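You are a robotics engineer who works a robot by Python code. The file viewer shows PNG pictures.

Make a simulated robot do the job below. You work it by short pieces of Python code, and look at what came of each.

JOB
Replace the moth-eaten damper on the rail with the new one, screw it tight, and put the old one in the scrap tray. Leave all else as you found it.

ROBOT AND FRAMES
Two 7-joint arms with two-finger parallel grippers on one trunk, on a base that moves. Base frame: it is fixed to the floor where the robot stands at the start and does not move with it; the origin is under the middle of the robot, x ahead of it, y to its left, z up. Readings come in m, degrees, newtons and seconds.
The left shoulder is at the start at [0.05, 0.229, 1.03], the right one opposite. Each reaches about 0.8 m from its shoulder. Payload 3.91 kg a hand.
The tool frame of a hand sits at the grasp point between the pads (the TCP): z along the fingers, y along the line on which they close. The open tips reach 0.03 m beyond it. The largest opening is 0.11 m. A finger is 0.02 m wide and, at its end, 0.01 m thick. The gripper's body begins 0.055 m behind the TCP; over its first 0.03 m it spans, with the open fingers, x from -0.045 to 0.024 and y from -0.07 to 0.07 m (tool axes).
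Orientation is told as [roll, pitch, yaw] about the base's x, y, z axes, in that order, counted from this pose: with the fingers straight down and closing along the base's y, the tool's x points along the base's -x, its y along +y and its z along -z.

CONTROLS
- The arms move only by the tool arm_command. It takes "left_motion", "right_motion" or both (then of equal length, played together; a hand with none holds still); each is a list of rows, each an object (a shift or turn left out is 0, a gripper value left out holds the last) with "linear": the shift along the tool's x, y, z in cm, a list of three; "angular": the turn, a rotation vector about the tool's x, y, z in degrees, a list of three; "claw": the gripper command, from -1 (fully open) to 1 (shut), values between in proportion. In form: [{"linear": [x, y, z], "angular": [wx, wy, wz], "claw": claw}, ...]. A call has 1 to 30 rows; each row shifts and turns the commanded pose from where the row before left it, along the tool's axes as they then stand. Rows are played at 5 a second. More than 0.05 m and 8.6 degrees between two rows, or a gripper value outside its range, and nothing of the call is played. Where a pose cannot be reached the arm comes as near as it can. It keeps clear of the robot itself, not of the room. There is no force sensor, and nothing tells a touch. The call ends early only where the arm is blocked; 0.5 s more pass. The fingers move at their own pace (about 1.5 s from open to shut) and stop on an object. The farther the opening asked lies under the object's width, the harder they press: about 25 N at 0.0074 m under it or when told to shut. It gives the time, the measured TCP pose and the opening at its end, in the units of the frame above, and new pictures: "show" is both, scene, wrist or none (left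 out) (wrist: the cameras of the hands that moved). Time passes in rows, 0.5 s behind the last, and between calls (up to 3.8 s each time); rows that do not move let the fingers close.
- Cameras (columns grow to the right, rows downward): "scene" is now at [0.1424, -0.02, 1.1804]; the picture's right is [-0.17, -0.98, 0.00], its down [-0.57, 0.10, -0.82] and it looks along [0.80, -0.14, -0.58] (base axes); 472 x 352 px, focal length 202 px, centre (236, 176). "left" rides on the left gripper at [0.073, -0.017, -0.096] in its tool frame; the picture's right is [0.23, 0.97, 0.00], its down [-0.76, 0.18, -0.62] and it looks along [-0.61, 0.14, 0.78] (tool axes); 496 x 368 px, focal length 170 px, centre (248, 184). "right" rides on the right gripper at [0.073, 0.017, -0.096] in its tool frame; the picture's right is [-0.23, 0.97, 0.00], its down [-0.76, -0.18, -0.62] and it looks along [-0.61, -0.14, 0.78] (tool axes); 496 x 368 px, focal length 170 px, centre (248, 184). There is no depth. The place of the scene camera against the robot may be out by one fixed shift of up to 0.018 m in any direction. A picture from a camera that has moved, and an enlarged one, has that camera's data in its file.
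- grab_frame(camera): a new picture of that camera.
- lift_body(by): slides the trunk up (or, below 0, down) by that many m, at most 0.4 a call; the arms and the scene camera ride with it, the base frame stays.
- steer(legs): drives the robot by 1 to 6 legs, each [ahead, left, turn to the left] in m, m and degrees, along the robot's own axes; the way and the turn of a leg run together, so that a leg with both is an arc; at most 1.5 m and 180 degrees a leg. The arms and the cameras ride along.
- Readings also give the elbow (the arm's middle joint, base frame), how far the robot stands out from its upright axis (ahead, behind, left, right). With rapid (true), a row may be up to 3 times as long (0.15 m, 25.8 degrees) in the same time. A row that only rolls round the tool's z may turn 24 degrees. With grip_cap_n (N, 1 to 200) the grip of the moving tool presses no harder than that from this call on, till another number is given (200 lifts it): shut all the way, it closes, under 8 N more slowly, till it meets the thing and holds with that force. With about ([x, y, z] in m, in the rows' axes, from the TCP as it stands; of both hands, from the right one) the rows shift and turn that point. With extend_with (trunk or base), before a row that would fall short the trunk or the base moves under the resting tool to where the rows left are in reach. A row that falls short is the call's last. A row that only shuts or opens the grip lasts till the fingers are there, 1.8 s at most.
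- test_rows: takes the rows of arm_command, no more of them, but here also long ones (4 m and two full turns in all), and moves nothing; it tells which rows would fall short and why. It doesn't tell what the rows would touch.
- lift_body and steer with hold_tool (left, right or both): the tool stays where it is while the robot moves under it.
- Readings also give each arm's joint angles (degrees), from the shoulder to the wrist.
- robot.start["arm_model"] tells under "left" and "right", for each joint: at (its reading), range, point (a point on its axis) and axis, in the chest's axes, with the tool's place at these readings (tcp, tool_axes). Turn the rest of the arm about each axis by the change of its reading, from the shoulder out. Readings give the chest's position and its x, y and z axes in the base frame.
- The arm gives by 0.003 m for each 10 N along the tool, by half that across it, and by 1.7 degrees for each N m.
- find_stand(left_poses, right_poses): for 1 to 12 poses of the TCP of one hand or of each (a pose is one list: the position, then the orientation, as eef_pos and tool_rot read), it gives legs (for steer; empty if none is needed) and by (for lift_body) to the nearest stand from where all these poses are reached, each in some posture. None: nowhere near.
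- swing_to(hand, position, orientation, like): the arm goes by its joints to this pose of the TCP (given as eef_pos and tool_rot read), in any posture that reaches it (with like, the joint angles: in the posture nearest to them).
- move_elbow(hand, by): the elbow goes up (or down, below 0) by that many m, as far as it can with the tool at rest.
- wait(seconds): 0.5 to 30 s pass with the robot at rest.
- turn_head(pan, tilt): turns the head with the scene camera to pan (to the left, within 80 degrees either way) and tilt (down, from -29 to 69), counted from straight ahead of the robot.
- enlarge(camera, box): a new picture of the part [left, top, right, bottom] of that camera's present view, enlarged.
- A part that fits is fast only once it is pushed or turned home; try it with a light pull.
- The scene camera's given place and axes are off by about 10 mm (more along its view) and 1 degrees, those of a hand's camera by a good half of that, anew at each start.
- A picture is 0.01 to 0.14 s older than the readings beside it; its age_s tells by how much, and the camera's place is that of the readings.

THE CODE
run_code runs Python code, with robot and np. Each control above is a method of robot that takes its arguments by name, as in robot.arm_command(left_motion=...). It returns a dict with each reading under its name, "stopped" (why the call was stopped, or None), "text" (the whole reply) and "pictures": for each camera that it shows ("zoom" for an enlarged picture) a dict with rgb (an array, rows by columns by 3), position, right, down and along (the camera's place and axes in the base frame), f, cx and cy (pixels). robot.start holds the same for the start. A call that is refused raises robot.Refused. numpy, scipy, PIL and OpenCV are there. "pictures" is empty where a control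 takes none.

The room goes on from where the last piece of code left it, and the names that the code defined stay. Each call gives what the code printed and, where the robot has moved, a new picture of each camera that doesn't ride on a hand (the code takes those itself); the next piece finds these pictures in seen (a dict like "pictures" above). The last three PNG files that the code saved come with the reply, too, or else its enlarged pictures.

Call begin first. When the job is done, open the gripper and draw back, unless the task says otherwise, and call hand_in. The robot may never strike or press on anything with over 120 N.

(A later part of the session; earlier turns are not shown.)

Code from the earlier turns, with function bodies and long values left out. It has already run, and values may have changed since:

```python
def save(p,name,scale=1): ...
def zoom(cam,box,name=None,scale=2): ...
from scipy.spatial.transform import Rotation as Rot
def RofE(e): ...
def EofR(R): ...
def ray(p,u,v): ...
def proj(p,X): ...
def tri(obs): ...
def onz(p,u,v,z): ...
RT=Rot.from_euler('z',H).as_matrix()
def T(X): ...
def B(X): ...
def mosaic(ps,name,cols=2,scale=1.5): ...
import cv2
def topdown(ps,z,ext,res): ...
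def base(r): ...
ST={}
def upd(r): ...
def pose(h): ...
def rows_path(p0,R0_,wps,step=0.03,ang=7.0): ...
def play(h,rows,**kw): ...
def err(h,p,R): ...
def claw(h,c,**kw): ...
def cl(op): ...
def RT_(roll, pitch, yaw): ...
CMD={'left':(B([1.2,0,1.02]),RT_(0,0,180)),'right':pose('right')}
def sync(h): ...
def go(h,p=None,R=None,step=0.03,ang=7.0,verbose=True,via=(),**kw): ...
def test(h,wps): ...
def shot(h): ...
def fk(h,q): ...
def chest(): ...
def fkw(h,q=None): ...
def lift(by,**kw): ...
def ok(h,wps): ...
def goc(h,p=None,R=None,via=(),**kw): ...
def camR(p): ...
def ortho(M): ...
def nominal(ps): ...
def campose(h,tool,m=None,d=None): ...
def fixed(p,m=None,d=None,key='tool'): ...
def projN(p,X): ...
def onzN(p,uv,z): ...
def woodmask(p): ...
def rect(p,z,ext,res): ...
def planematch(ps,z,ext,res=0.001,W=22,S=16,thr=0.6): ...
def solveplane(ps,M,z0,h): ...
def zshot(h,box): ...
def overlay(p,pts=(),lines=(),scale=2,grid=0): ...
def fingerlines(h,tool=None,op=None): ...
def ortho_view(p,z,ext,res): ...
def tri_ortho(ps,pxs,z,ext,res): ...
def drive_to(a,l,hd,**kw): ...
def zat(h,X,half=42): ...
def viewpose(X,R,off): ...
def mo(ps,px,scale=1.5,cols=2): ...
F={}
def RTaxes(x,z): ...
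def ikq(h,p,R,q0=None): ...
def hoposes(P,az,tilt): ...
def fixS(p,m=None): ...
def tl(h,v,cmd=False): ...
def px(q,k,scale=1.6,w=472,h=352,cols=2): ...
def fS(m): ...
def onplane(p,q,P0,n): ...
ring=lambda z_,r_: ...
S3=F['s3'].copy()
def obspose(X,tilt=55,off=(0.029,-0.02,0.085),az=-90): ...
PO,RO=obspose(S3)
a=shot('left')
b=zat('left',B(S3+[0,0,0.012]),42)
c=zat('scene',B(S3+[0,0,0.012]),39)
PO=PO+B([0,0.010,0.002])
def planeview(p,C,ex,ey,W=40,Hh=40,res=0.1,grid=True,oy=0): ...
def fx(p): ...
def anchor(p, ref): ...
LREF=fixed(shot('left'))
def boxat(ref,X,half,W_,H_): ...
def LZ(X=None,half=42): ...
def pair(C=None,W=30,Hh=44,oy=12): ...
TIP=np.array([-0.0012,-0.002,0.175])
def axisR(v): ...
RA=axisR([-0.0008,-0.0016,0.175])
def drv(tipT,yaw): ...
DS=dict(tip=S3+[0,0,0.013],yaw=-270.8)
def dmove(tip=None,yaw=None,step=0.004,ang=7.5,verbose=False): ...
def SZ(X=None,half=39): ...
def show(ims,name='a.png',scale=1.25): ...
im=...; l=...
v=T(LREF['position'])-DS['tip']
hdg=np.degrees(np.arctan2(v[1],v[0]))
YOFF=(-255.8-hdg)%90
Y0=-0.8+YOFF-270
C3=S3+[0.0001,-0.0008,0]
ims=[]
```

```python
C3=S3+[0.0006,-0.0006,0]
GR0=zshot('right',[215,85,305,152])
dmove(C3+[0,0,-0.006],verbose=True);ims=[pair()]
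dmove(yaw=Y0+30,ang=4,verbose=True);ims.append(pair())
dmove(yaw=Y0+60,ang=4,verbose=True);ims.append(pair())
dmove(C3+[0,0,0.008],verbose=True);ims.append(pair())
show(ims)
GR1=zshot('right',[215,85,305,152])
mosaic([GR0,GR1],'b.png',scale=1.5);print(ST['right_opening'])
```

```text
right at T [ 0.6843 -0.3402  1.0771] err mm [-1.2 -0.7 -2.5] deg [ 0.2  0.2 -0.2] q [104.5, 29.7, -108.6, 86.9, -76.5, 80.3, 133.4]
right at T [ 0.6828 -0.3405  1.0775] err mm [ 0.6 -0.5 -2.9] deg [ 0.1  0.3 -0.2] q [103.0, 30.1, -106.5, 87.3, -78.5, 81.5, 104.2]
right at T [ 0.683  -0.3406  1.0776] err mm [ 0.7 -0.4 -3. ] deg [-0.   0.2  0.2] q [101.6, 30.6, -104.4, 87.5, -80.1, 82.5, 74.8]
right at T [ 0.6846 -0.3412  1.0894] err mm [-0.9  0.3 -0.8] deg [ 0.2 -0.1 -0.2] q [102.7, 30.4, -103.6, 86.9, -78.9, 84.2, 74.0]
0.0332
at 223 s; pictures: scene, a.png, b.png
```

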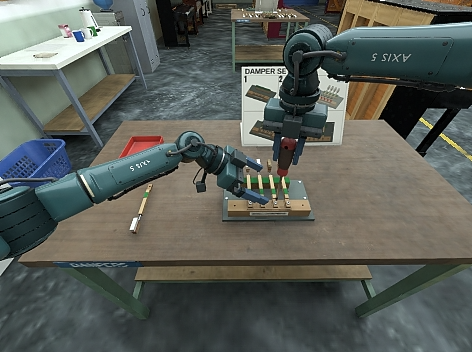

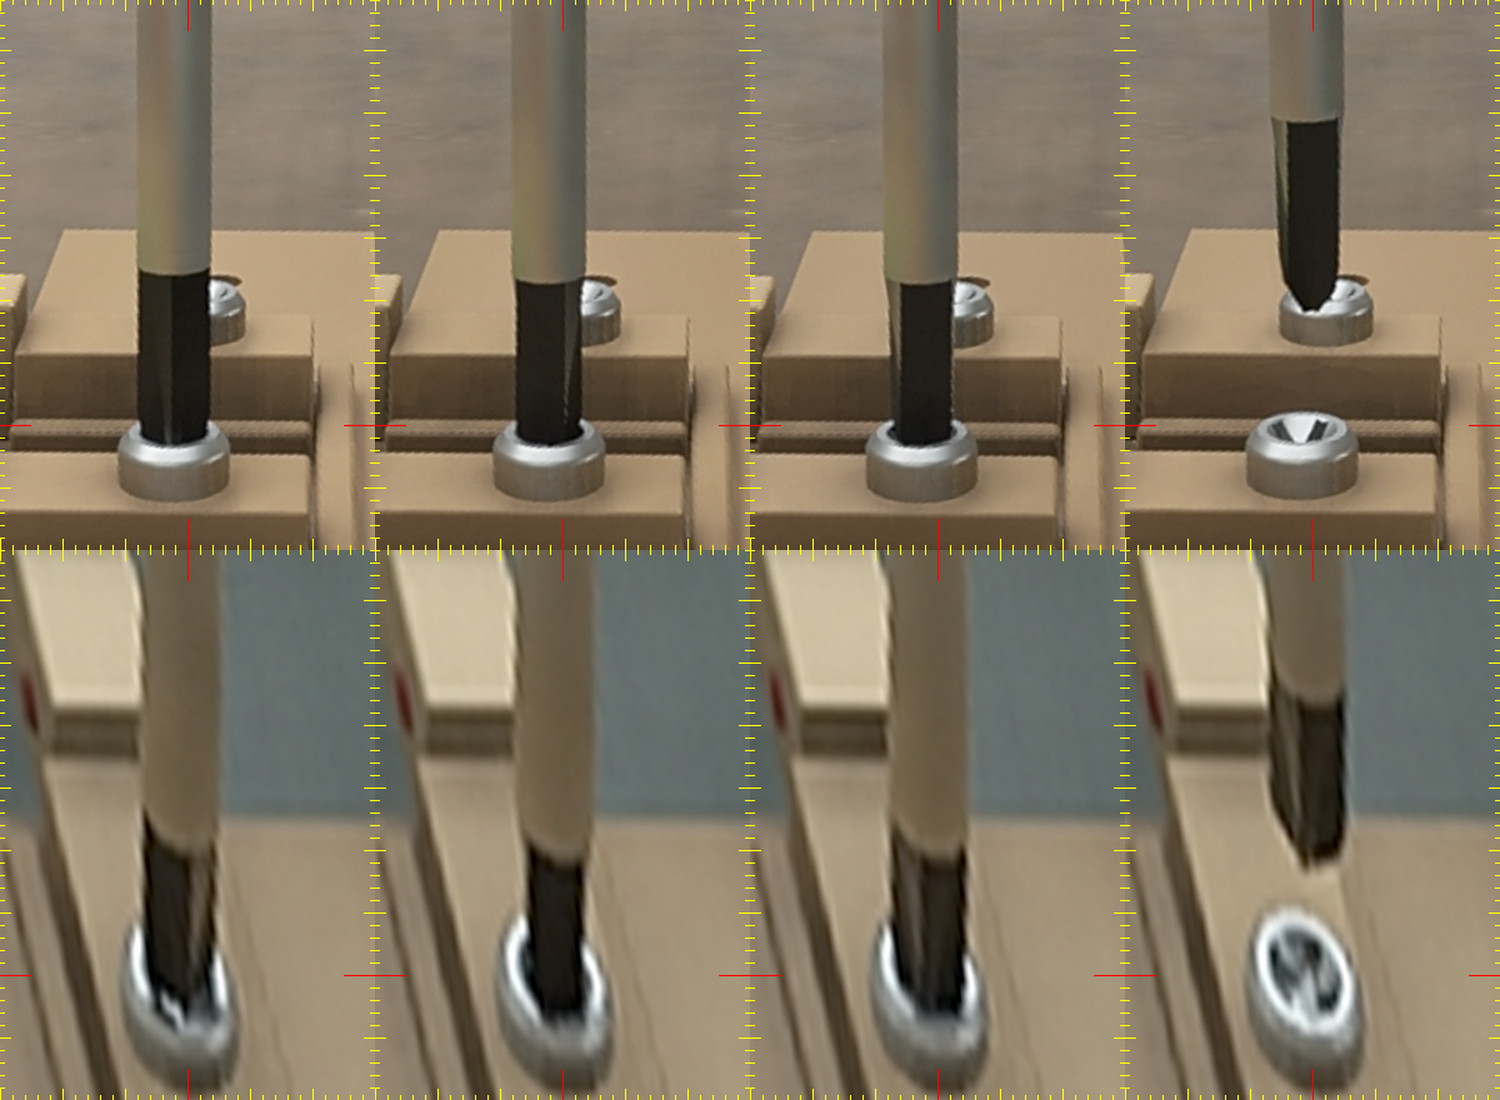

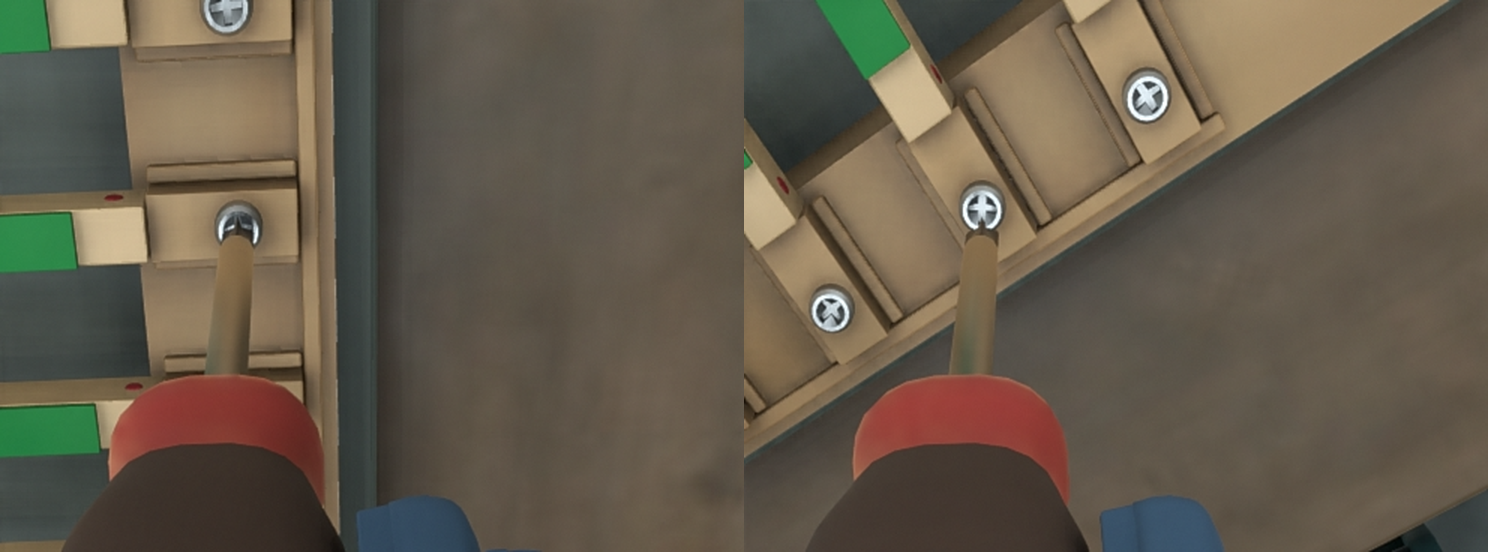

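```python
C3=S3+[0.0008,-0.0005,0]
TURN=60.
dmove(C3+[0,0,0.0]);dmove(C3+[0,0,-0.0058],step=0.002);ims=[pair()]
dmove(C3+[0,0,-0.0055],yaw=Y0+165,verbose=True);ims.append(pair())
dmove(C3+[0,0,-0.0052],yaw=Y0+270,verbose=True);ims.append(pair())
dmove(C3+[0,0,0.008],verbose=True);ims.append(pair());TURN=270
show(ims)
GR1=zshot('right',[215,85,305,152])
mosaic([GR1],'b.png',cols=1,scale=1.5);print(ST['right_opening'])
```

```text
right at T [ 0.6825 -0.3388  1.0784] err mm [ 1.6 -1.2 -3.3] deg [ 0.2  0.3 -0.2] q [98.1, 31.4, -99.6, 88.0, -83.5, 84.6, -29.7]
right at T [ 0.682  -0.3413  1.0785] err mm [ 1.2  1.2 -3.1] deg [ 0.2  0.1 -0.2] q [94.9, 31.7, -95.5, 87.3, -85.2, 87.3, -135.3]
right at T [ 0.6839 -0.3406  1.0891] err mm [-0.7  0.6 -0.5] deg [-0.3 -0.1 -0.1] q [95.8, 31.9, -94.7, 87.2, -84.3, 88.3, -135.4]
0.0332
at 232 s; pictures: scene, a.png, b.png
```

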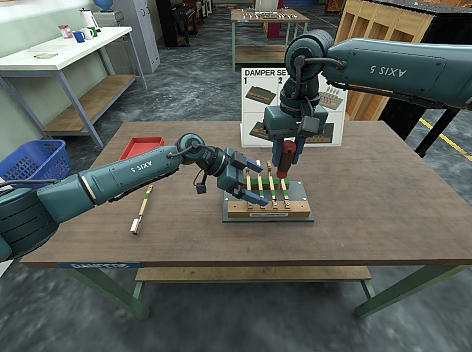

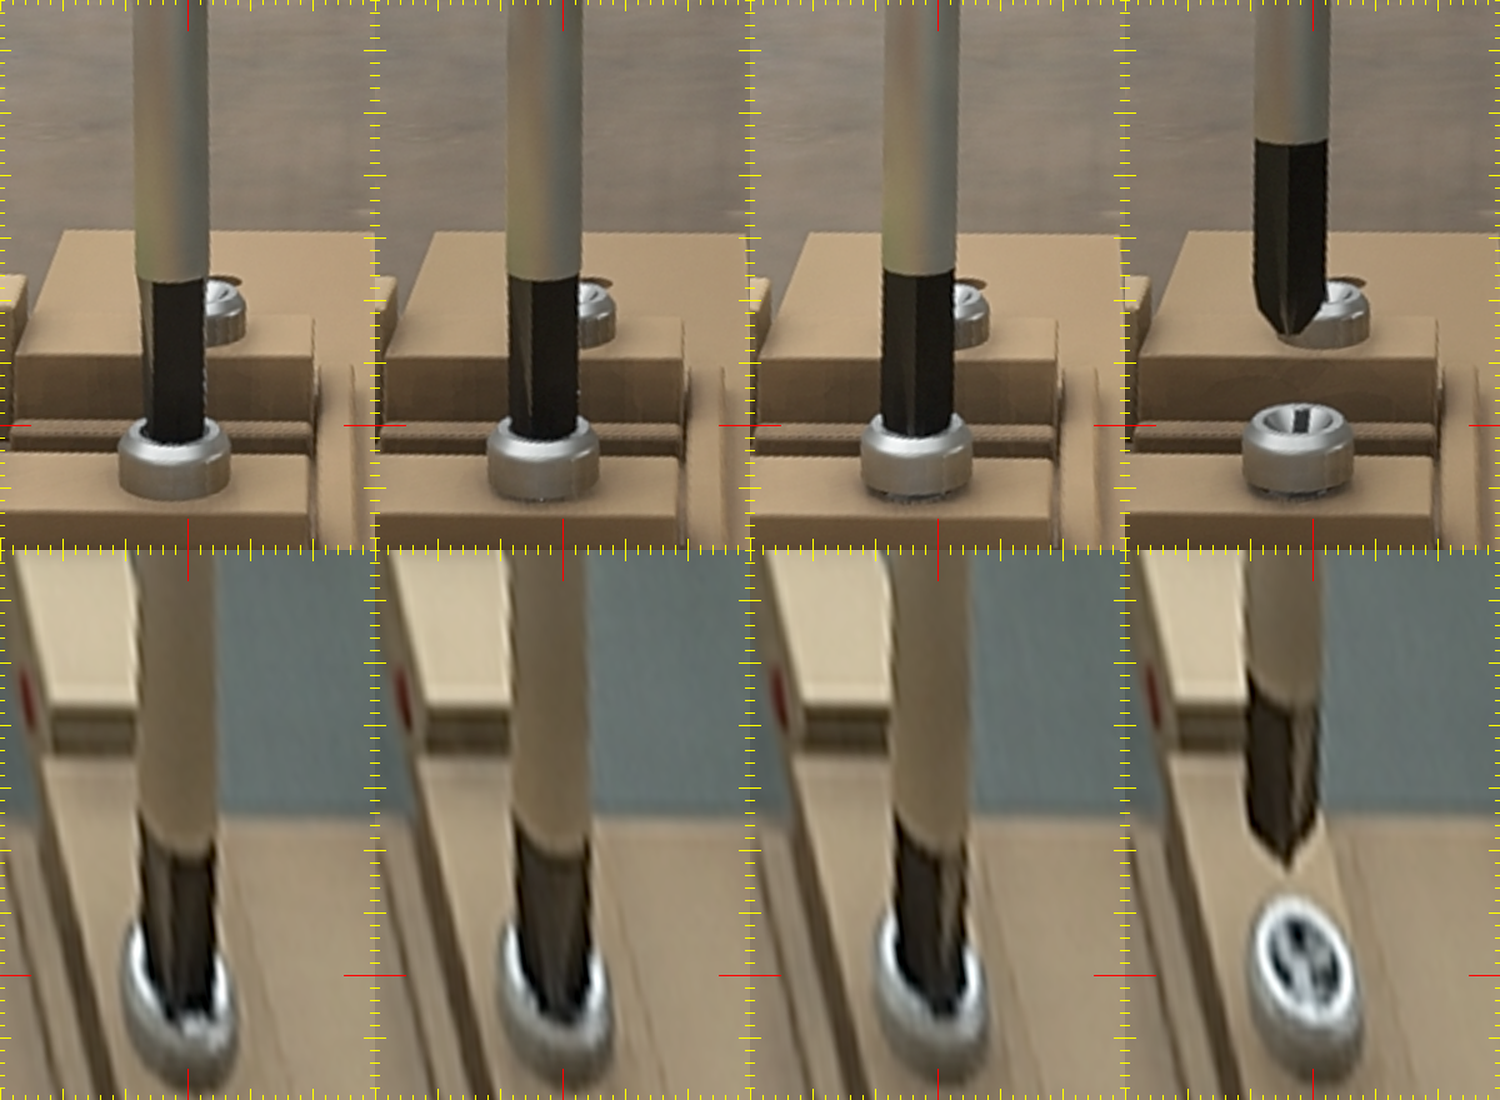

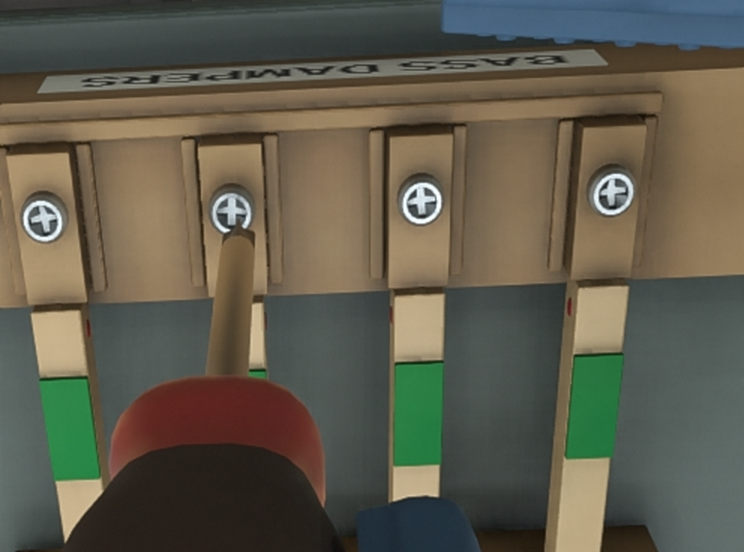

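```python
PITCH=0.00133
def hz(): return TURN/360*PITCH
HEAD=[ims[-1][0]]
def stroke(dirn=1,pre=0.0055,look=True):
    global TURN
    ya,yb=(Y0-5,Y0+270) if dirn>0 else (Y0+275,Y0)
    dmove(C3+[0,0,hz()+0.008],yaw=ya,ang=8.3)
    dmove(C3+[0,0,hz()]);dmove(C3+[0,0,hz()-pre],step=0.002);a=pair()
    TURN+=270*dirn
    dmove(C3+[0,0,hz()-pre],yaw=yb,ang=7.5,verbose=True);b=pair()
    dmove(C3+[0,0,hz()+0.008]);c=pair()
    return [a,b,c]
ims=stroke()+stroke()
show(ims,scale=0.85);print(TURN,ST['right_opening'])
```

```text
right at T [ 0.6816 -0.3401  1.0808] err mm [ 1.6  0.  -3.7] deg [-0.1  0.3  0.1] q [94.2, 32.1, -95.1, 87.9, -86.0, 87.0, -134.6]
right at T [ 0.6806 -0.3425  1.0819] err mm [ 2.6  2.4 -3.8] deg [-0.5  0.4  0.2] q [95.1, 32.6, -95.3, 88.4, -85.3, 86.9, -134.5]
810 0.0332
at 269 s; pictures: scene, a.png
```

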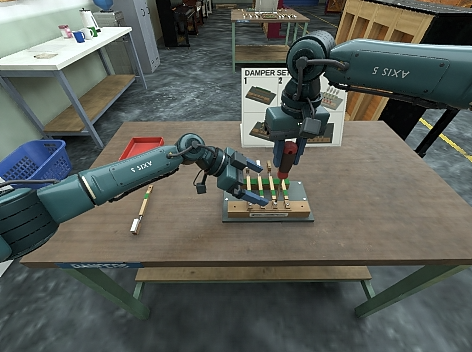

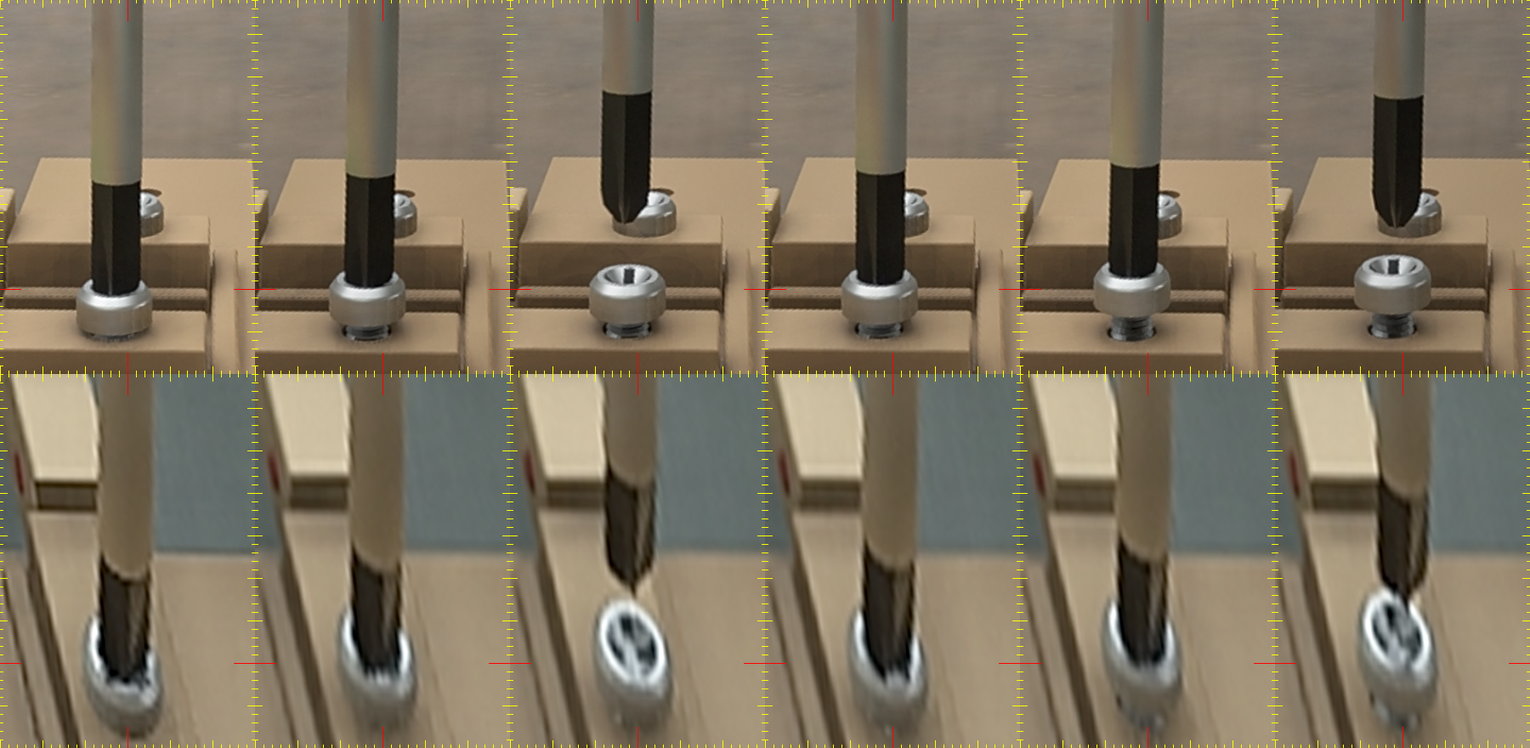

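```python
print(T(pose('right')[0]),T(CMD['right'][0]),ST['chest position'])
GR2=zshot('right',[215,85,305,152]);GW=zshot('right',[190,100,340,230])
mosaic([GR1,GR2,GW,zat('scene',tl('right',(0,0,0.05)),39)],'b.png',cols=2,scale=1.5)
```

```text
[ 0.6823 -0.3422  1.0886] [ 0.6832 -0.34    1.0916] [0.2419, -0.1064, 1.2588]
at 269 s; pictures: b.png
```

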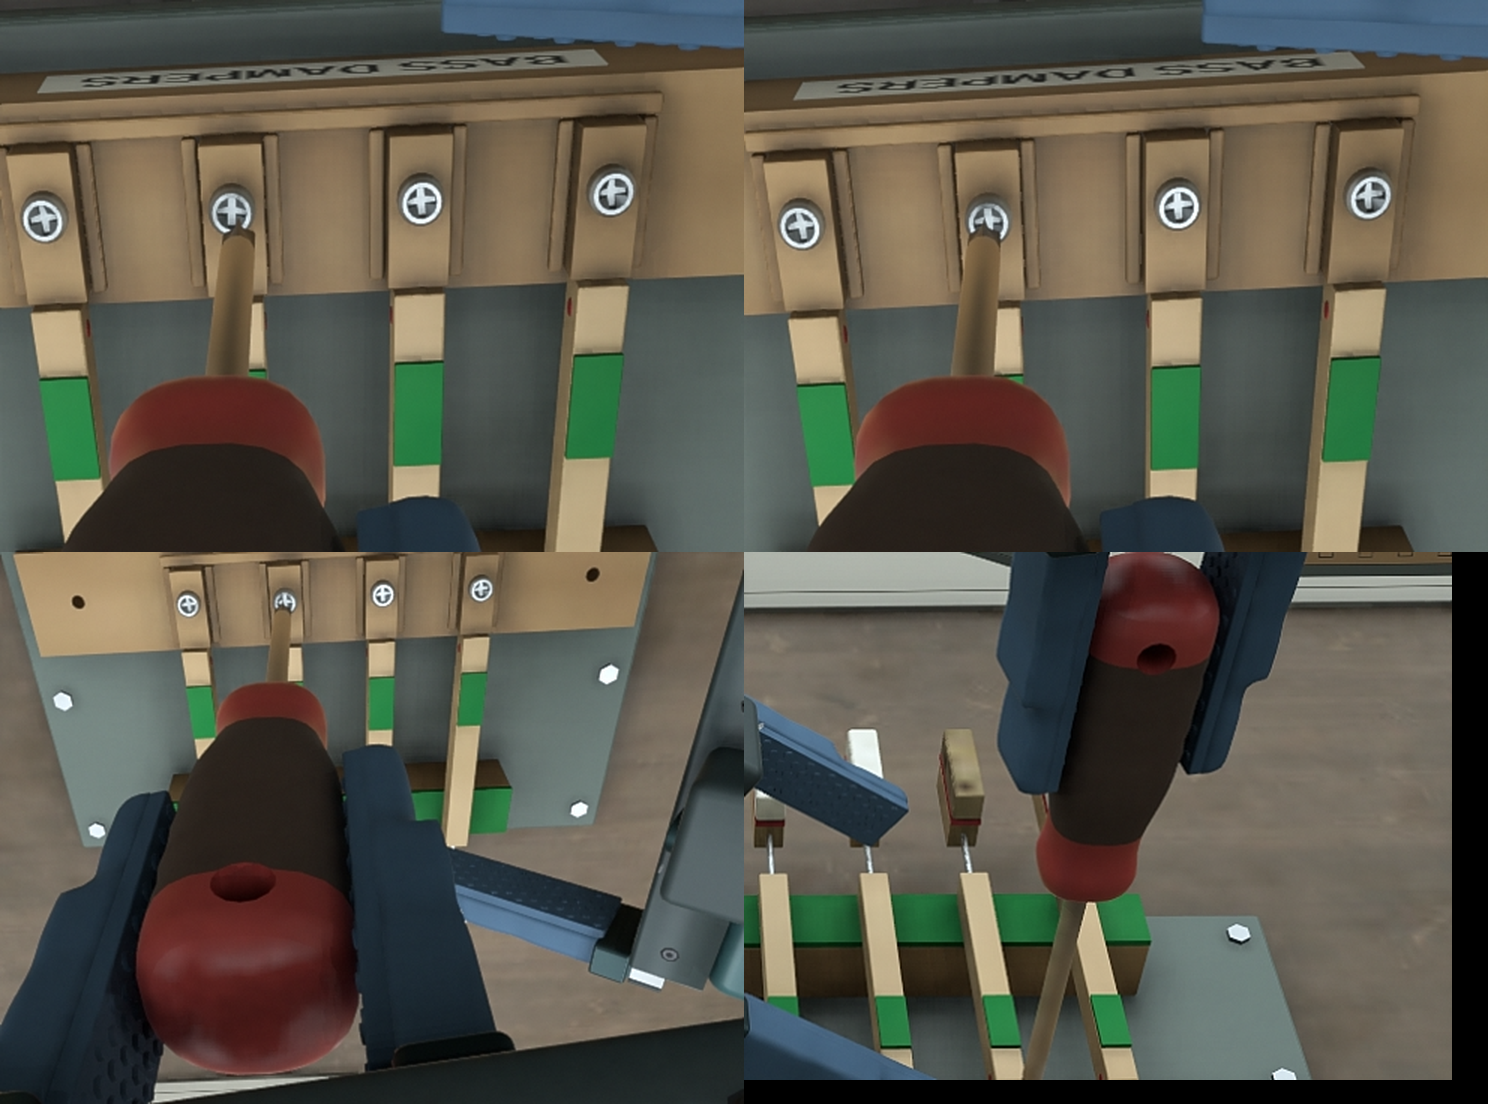

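```python
def tipL(C=None,oy=14):
    # left camera: black bit -> (a offset mm, tip z mm) relative to C in the anchored view
    if C is None:C=S3
    l=LZ(C+[0,0,oy/1000]);im=planeview(l,C,[-1,0,0],[0,0,1],30,50,oy=oy,grid=False).astype(float)
    g=cv2.GaussianBlur(im.max(-1),(0,0),0.8);m=(g<62).astype(np.uint8)
    m=cv2.morphologyEx(cv2.morphologyEx(m,cv2.MORPH_CLOSE,np.ones((1,9),np.uint8)),cv2.MORPH_OPEN,np.ones((25,25),np.uint8))
    n,lab,st,ce=cv2.connectedComponentsWithStats(m);k=1+np.argmax(st[1:,3]);x,y,w,h,_=st[k]
    mm=lab==k;xs=[np.nonzero(mm[yy])[0].mean() for yy in range(y+20,y+80)];xc=np.mean(xs)
    col=im[:,int(xc)-10:int(xc)+11].mean((1,2));dd=np.diff(col)[max(y-8,0):y+10];yt=max(y-8,0)+np.argmin(dd)+1
    return round(-(xc+.5-150)*0.1,2),round(25+oy-yt*0.1-14.3,2)
print(tipL())
for dz in (0.004,0.004,0.007,-0.015):
    upd(robot.arm_command(right_motion=[{'linear':[0,0,-dz]}]*30));print(dz,tipL(),T(pose('right')[0]))
```

```text
(np.float64(0.53), np.float64(8.0))
0.004 (np.float64(0.61), np.float64(8.2)) [ 0.6823 -0.3422  1.0885]
0.004 (np.float64(0.61), np.float64(8.2)) [ 0.6823 -0.3422  1.0885]
0.007 (np.float64(0.23), np.float64(11.6)) [ 0.6808 -0.3426  1.0925]
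-0.015 (np.float64(0.89), np.float64(8.6)) [ 0.6823 -0.3421  1.0902]
at 294 s; pictures: scene, 445_zoom.png, 447_zoom.png, 449_zoom.png
```

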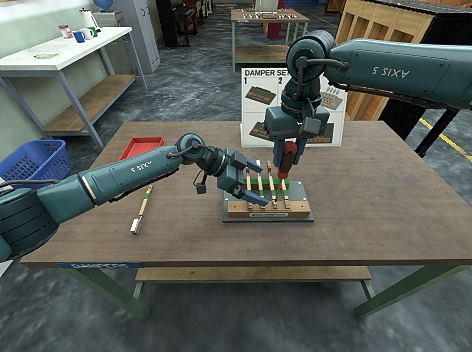

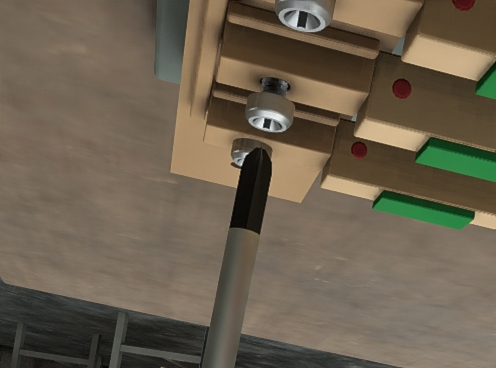

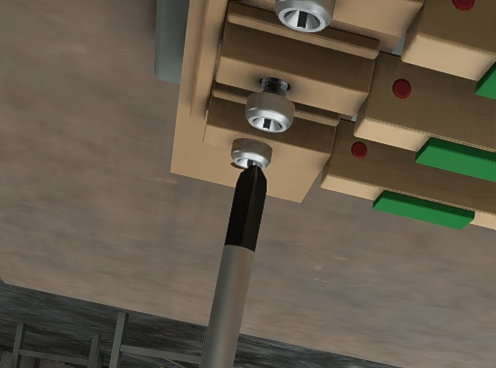

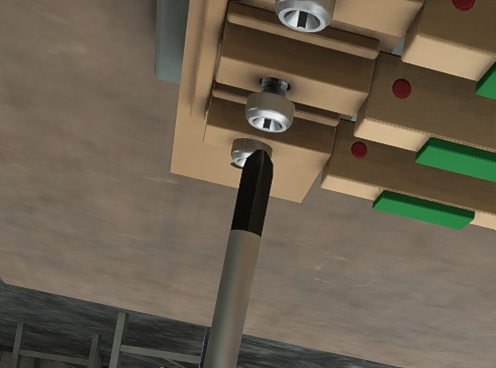

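```python
def rows_path(p0,R0_,wps,step=0.03,ang=7.0):
    rows=[];p=np.array(p0,float);R=R0_.copy();pa,Ra=p.copy(),R.copy()
    for p1,R1 in wps:
        p1=np.array(p1,float);w=Rot.from_matrix(Ra.T@R1).as_rotvec(degrees=True)
        n=int(max(1,np.ceil(np.linalg.norm(p1-pa)/step),np.ceil(np.linalg.norm(w)/ang)))
        for i in range(1,n+1):
            pt=pa+(p1-pa)*i/n;Rt=Ra@Rot.from_rotvec(w*i/n,degrees=True).as_matrix()
            lin=np.round(R.T@(pt-p)*100,2);an=np.round(Rot.from_matrix(R.T@Rt).as_rotvec(degrees=True),1)
            rows.append({'linear':[float(x) for x in lin],'angular':[float(x) for x in an]})
            p=p+R@lin/100;R=R@Rot.from_rotvec(an,degrees=True).as_matrix()
        pa,Ra=p1,R1
    rows_path.end=(p,R)
    return rows
def go(h,p=None,R=None,step=0.03,ang=7.0,verbose=True,via=(),tol=0.008,**kw):
    p0,Rc=CMD[h]
    if p is None:p=p0
    if R is None:R=Rc
    p=np.array(p,float)
    rows=rows_path(p0,Rc,list(via)+[(p,R)],step,ang);end=rows_path.end
    r=play(h,rows,**kw)
    e=err(h,p,R); CMD[h]=end
    if r['stopped'] or np.linalg.norm(e[0])>tol or np.linalg.norm(e[1])>3:
        print('!! off target; resync', r['text'][-400:]); sync(h); verbose=True
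    if verbose: print(h,'at T',T(pose(h)[0]),'err mm',np.round(T(e[0])*1000,1),'deg',np.round(e[1],1),'q',ST[h+'_joint angles'])
    return r
def rebias(h,dp,dw):  # the true aim = counted aim - err
    p,R=CMD[h];CMD[h]=(p-np.array(dp),Rot.from_rotvec(-np.array(dw),degrees=True).as_matrix()@R)
def meanerr(h,moves):
    E=[]
    for f in moves:
        f();e=err(h,*CMD[h]);E.append(np.concatenate(e))
    E=np.array(E);print(np.round(np.c_[E[:,:3]@RT*1000,E[:,3:]],2));return E.mean(0)
Hh=lambda dz:C3+[0,0,hz()+dz]
e=meanerr('right',[lambda y=y,z=z:dmove(Hh(z),Y0+y) for y,z in((270,0.02),(180,0.012),(90,0.02),(0,0.012))])
rebias('right',e[:3],e[3:])
ims=[]
for y in (0,90,180,270):
    dmove(Hh(0.005),Y0+y,verbose=True);ims.append(pair());print(tipL())
show(ims)
```

```text
[[ 1.7   1.27  3.01 -0.35  0.19  0.32]
 [ 1.35  1.71  1.61 -0.12  0.15  0.12]
 [ 1.12  2.    0.61 -0.13  0.16  0.31]
 [ 2.24  1.98  2.91 -0.06  0.08  0.31]]
right at T [ 0.6834 -0.3408  1.0897] err mm [-0.1  0.  -1.1] deg [ 0.   0.  -0.2] q [104.3, 29.9, -107.6, 87.0, -76.8, 81.1, 133.5]
(np.float64(0.58), np.float64(7.4))
right at T [ 0.6838 -0.3407  1.0896] err mm [ 0.3 -0.  -1. ] deg [ 0.1 -0.  -0.1] q [101.3, 30.8, -102.8, 87.5, -80.6, 83.8, 44.6]
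(np.float64(0.69), np.float64(7.7))
right at T [ 0.6836 -0.3405  1.0899] err mm [ 0.4  0.6 -1.3] deg [-0.1  0.  -0.5] q [97.8, 31.9, -98.1, 88.0, -83.5, 85.7, -45.2]
(np.float64(2.68), np.float64(7.8))
right at T [ 0.683  -0.3387  1.0888] err mm [ 0.2 -1.3 -0.2] deg [ 0.2 -0.3 -0.2] q [96.0, 31.6, -95.1, 87.0, -84.0, 88.4, -135.6]
(np.float64(0.71), np.float64(7.8))
at 312 s; pictures: scene, a.png
```

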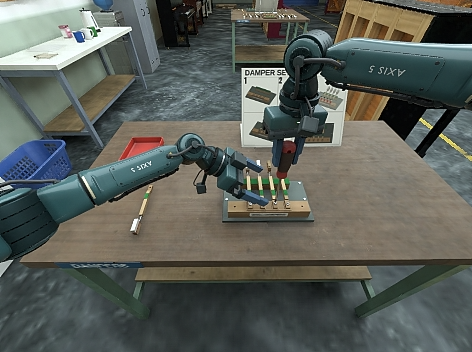

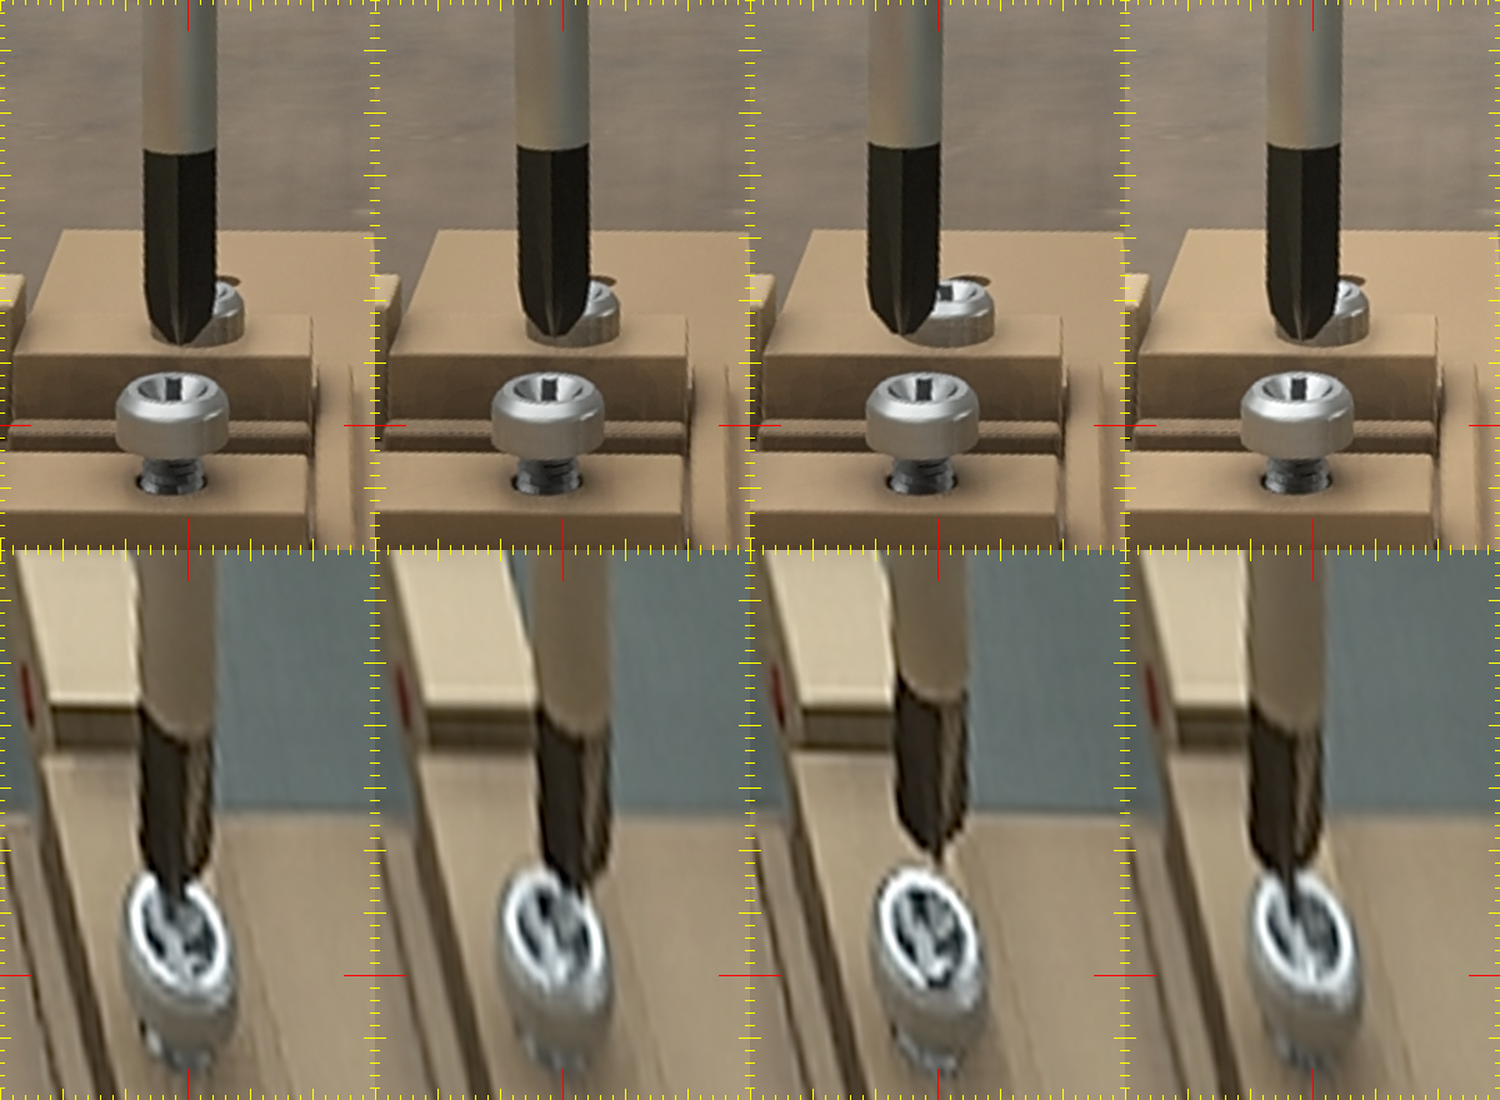

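```python
PITCH=0.0015
C3=S3+[0.001,-0.0004,0]
ims=stroke(pre=0.005)
ims+=stroke(pre=0.005)
show(ims,scale=0.85);print(TURN,hz(),ST['right_opening'])
```

```text
right at T [ 0.6823 -0.3403  1.0826] err mm [ 1.   0.4 -2.5] deg [ 0.3  0.1 -0.3] q [96.9, 31.4, -97.3, 87.0, -83.4, 86.9, -135.5]
right at T [ 0.6818 -0.3399  1.0825] err mm [ 1.6 -0.  -1.3] deg [ 0.3  0.  -0.2] q [97.0, 31.5, -97.4, 87.0, -83.3, 86.8, -135.6]
1350 0.005625 0.0329
at 350 s; pictures: scene, a.png
```

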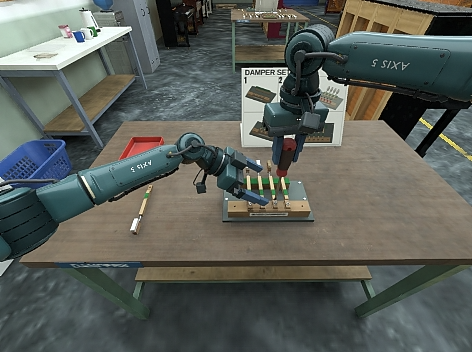

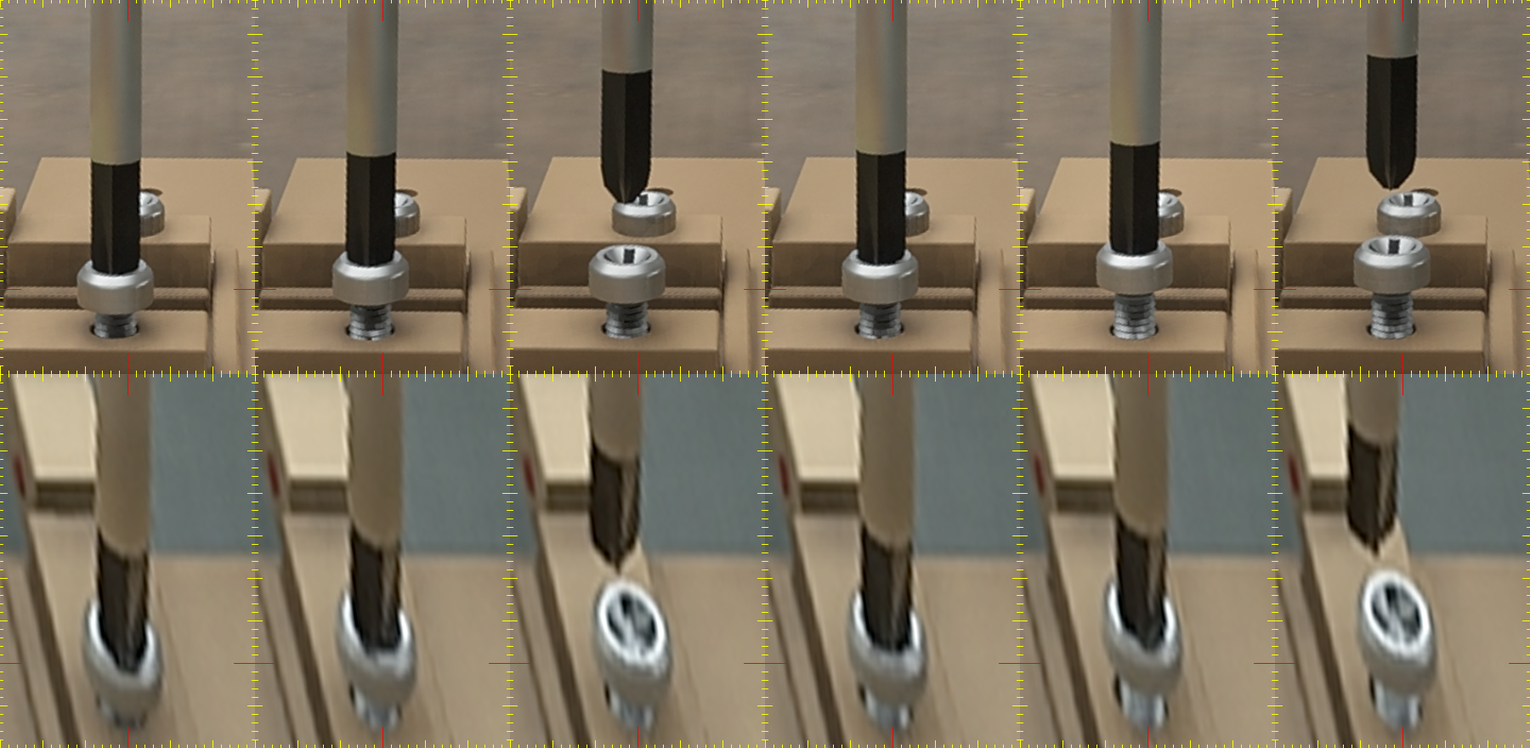

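```python
C3=S3+[0.001,-0.001,0]
ims=stroke(pre=0.005)
show(ims,scale=1.2);print(TURN,hz(),ST['right_opening'])
```

```text
right at T [ 0.6831 -0.3391  1.0834] err mm [ 0.3 -1.4 -1. ] deg [ 0.1 -0.1 -0.3] q [96.9, 31.6, -97.3, 87.0, -83.4, 86.7, -135.6]
1620 0.00675 0.0329
at 369 s; pictures: scene, a.png
```

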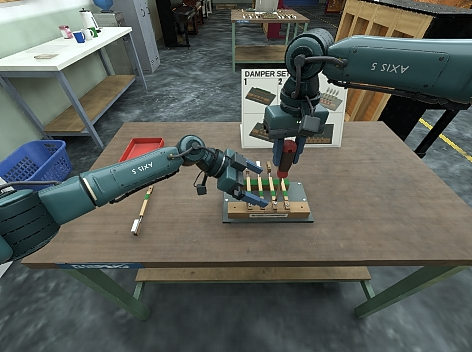

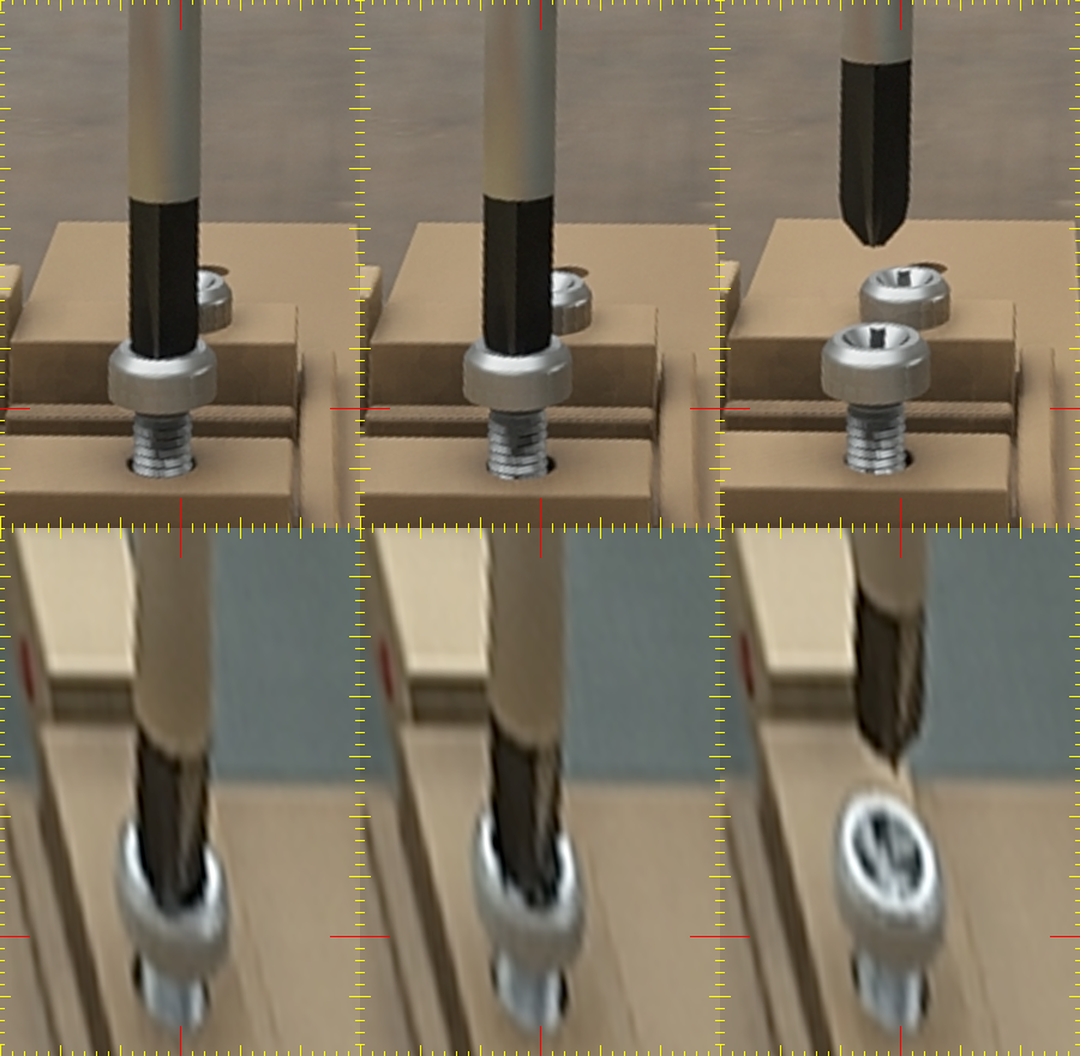

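```python
dmove(C3+[0,0,0.06],step=0.01)
dmove([0.64,-0.58,0.97],Y0+180,step=0.03,verbose=True)
e=meanerr('left',[lambda:goc('left',PO+B([0,0.03,0.06]),RO,verbose=False),lambda:goc('left',B([0.70,-0.25,1.05]),RT_(0,0,270),verbose=False),lambda:goc('left',B([0.72,-0.3,1.04]),RT_(0,0,135),verbose=False,ang=8),lambda:goc('left',B([0.748,-0.341,1.02]),RT_(0,0,-0.8),verbose=False,ang=8)])
rebias('left',e[:3],e[3:]);print(ST['left_joint angles'])
claw('left',cl(0.024))
HD=np.radians(-0.8);UA=np.array([np.cos(HD),np.sin(HD),0]);UL=np.array([-np.sin(HD),np.cos(HD),0])
GD=S3+UA*0.065;GD[2]=0.9255;RD0=RT_(0,0,-0.8)
goc('left',B(GD+[0,0,0.04]),RD0)
a=fixed(shot('left'));b=fixed(zshot('left',[200,30,330,190]));c=SZ(GD,50)
def dl(z=0.9013): return [[B(np.r_[(S3+UA*x+UL*y)[:2],z]) for x,y in[(-.0106,.006),(.0174,.006),(.0174,-.006),(-.0106,-.006),(-.0106,.006)]],[B(np.r_[(S3+UA*x)[:2],0.906]) for x in(0.0174,0.11)]]
mosaic([a,overlay(b,[B(S3+[0,0,.006])],dl(),1),overlay(c,lines=fingerlines('left'),scale=1)],'a.png',scale=1.5)
```

```text
right at T [ 0.6424 -0.581   1.1454] err mm [-2.1  1.5 -0.4] deg [-0.1 -0.1 -0.1] q [107.7, 64.7, -99.3, 92.4, -82.0, 95.9, -72.9]
NOT OK: left hand would fall short: row 1 (row 1: joint 2 at its end (1 is at the shoulder); short by 0.038 m and 91.0 degrees; no clear posture reaches the last pose from here; it does with the base 0.1 m ahead and 0.0 to the left; it does with the tool turned by [-11.0, -28.0, 0.0] degrees about the base axes; with extend_with the robot looks for a place from which the rows are in reach)
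Traceback (most recent call last):
  File "code52", line 3, in <module>
    e=meanerr('left',[lambda:goc('left',PO+B([0,0.03,0.06]),RO,verbose=False),lambda:goc('left',B([0.70,-0.25,1.05]),RT_(0,0,270),verbose=False),lambda:goc('left',B([0.72,-0.3,1.04]),RT_(0,0,135),verbose=False,ang=8),lambda:goc('left',B([0.748,-0.341,1.02]),RT_(0,0,-0.8),verbose=False,ang=8)])
  File "code49", line 31, in meanerr
    f();e=err(h,*CMD[h]);E.append(np.concatenate(e))
    ~^^
  File "code52", line 3, in <lambda>
    e=meanerr('left',[lambda:goc('left',PO+B([0,0.03,0.06]),RO,verbose=False),lambda:goc('left',B([0.70,-0.25,1.05]),RT_(0,0,270),verbose=False),lambda:goc('left',B([0.72,-0.3,1.04]),RT_(0,0,135),verbose=False,ang=8),lambda:goc('left',B([0.748,-0.341,1.02]),RT_(0,0,-0.8),verbose=False,ang=8)])
                                                                                                                                                                                                                                ~~~^^^^^^^^^^^^^^^^^^^^^^^^^^^^^^^^^^^^^^^^^^^^^^^^^^^^^^^^^^^^^^^^^
  File "code16", line 24, in goc
    if not ok(h,list(via)+[(p,R)]): raise RuntimeError('unreachable')
                                    ^^^^^^^^^^^^^^^^^^^^^^^^^^^^^^^^^
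RuntimeError: unreachable
at 380 s; pictures: scene
```

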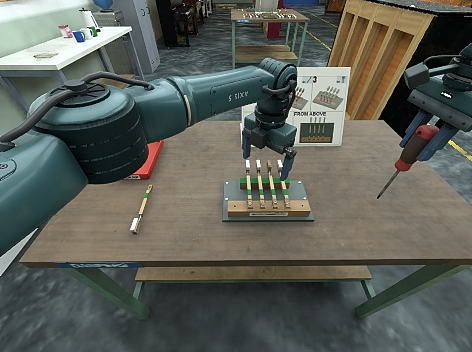

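```python
goc('left',B([0.65,-0.25,1.04]),RT_(0,0,-0.8),ang=8)
G_a=zshot('right',[190,100,340,230])
(a0,l0),h0=base(ST)
drive_to(a0+0.08,l0-0.06,h0)
G_b=zshot('right',[190,100,340,230]);print(ST['right_opening'],T(pose('left')[0]),T(pose('right')[0]),ST['stands out'])
upd(robot.turn_head(pan=0,tilt=55))
mosaic([G_a,G_b],'a.png',scale=1.5)
```

```text
left at T [ 0.6488 -0.2514  1.0399] err mm [1.2 1.4 0.1] deg [0.  0.2 0.2] q [89.5, 3.6, -94.3, 75.2, -89.4, 85.5, -109.1]
None (array([ 0.2515, -0.2572]), -0.3000000000000007)
0.0329 [ 0.7274 -0.3094  1.0407] [ 0.7219 -0.6361  1.1459] [0.528, 0.295, 0.295, 0.563]
at 386 s; pictures: scene, a.png
```

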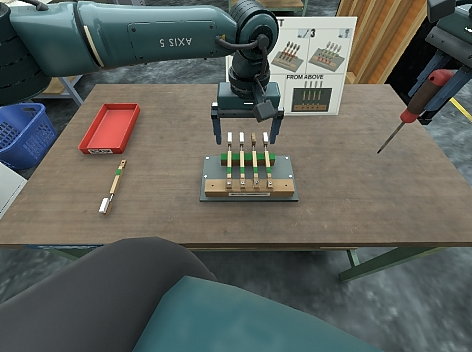

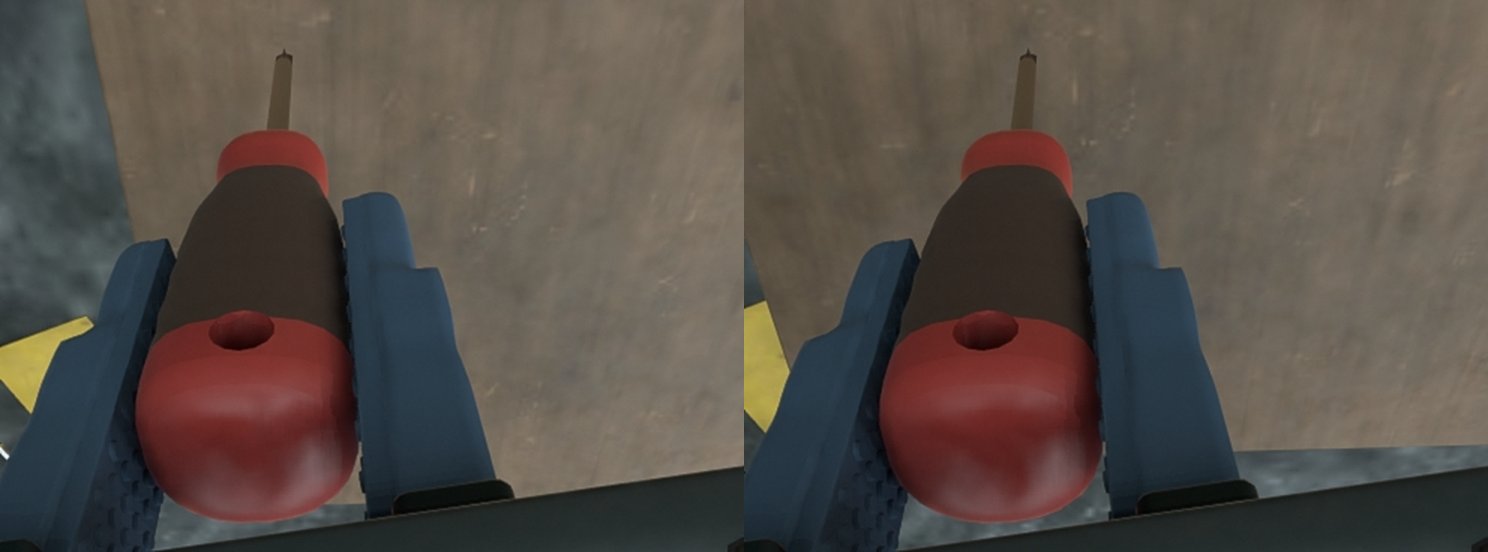

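```python
HD=np.radians(-0.8);UA=np.array([np.cos(HD),np.sin(HD),0]);UL=np.array([-np.sin(HD),np.cos(HD),0])
GD=S3+UA*0.065;GD[2]=0.9255;RD0=RT_(0,0,-0.8)
claw('left',cl(0.024))
e=meanerr('left',[lambda d=d:goc('left',B(GD+d),RD0,verbose=False) for d in([0,0.02,0.1],[-0.02,0,0.08],[0,-0.02,0.06],[0,0,0.04])])
rebias('left',e[:3],e[3:]);goc('left',B(GD+[0,0,0.035]),RD0)
a=fixed(shot('left'));b=fixed(zshot('left',[190,30,340,170]));c=SZ(GD,50)
def dl(z=0.9013): return [[B(np.r_[(S3+UA*x+UL*y)[:2],z]) for x,y in[(-.0106,.006),(.0174,.006),(.0174,-.006),(-.0106,-.006),(-.0106,.006)]],[B(np.r_[(S3+UA*x)[:2],0.906]) for x in(0.0174,0.11)]]
mk=[B(S3+[0,0,.006])]+[B(F[k]) for k in('s1','s2','s4')]
mosaic([overlay(a,scale=1.5),overlay(b,mk,dl(),1.5),overlay(c,mk,lines=fingerlines('left'),scale=1.5)],'a.png',scale=1)
```

```text
left opening 0.024
[[-0.42  1.96 -1.16  0.13 -0.05 -0.2 ]
 [ 0.09 -1.52  1.74  0.09  0.04 -0.2 ]
 [-1.04 -0.93  1.04  0.13 -0.05 -0.2 ]
 [-0.44  0.43  1.14  0.18  0.08 -0.2 ]]
left at T [ 0.7492 -0.3406  0.9604] err mm [-1.4 -0.2  0.1] deg [-0.2 -0.1  0.2] q [81.6, -6.0, -98.7, 58.2, -93.3, 79.2, -115.7]
at 392 s; pictures: scene, a.png
```

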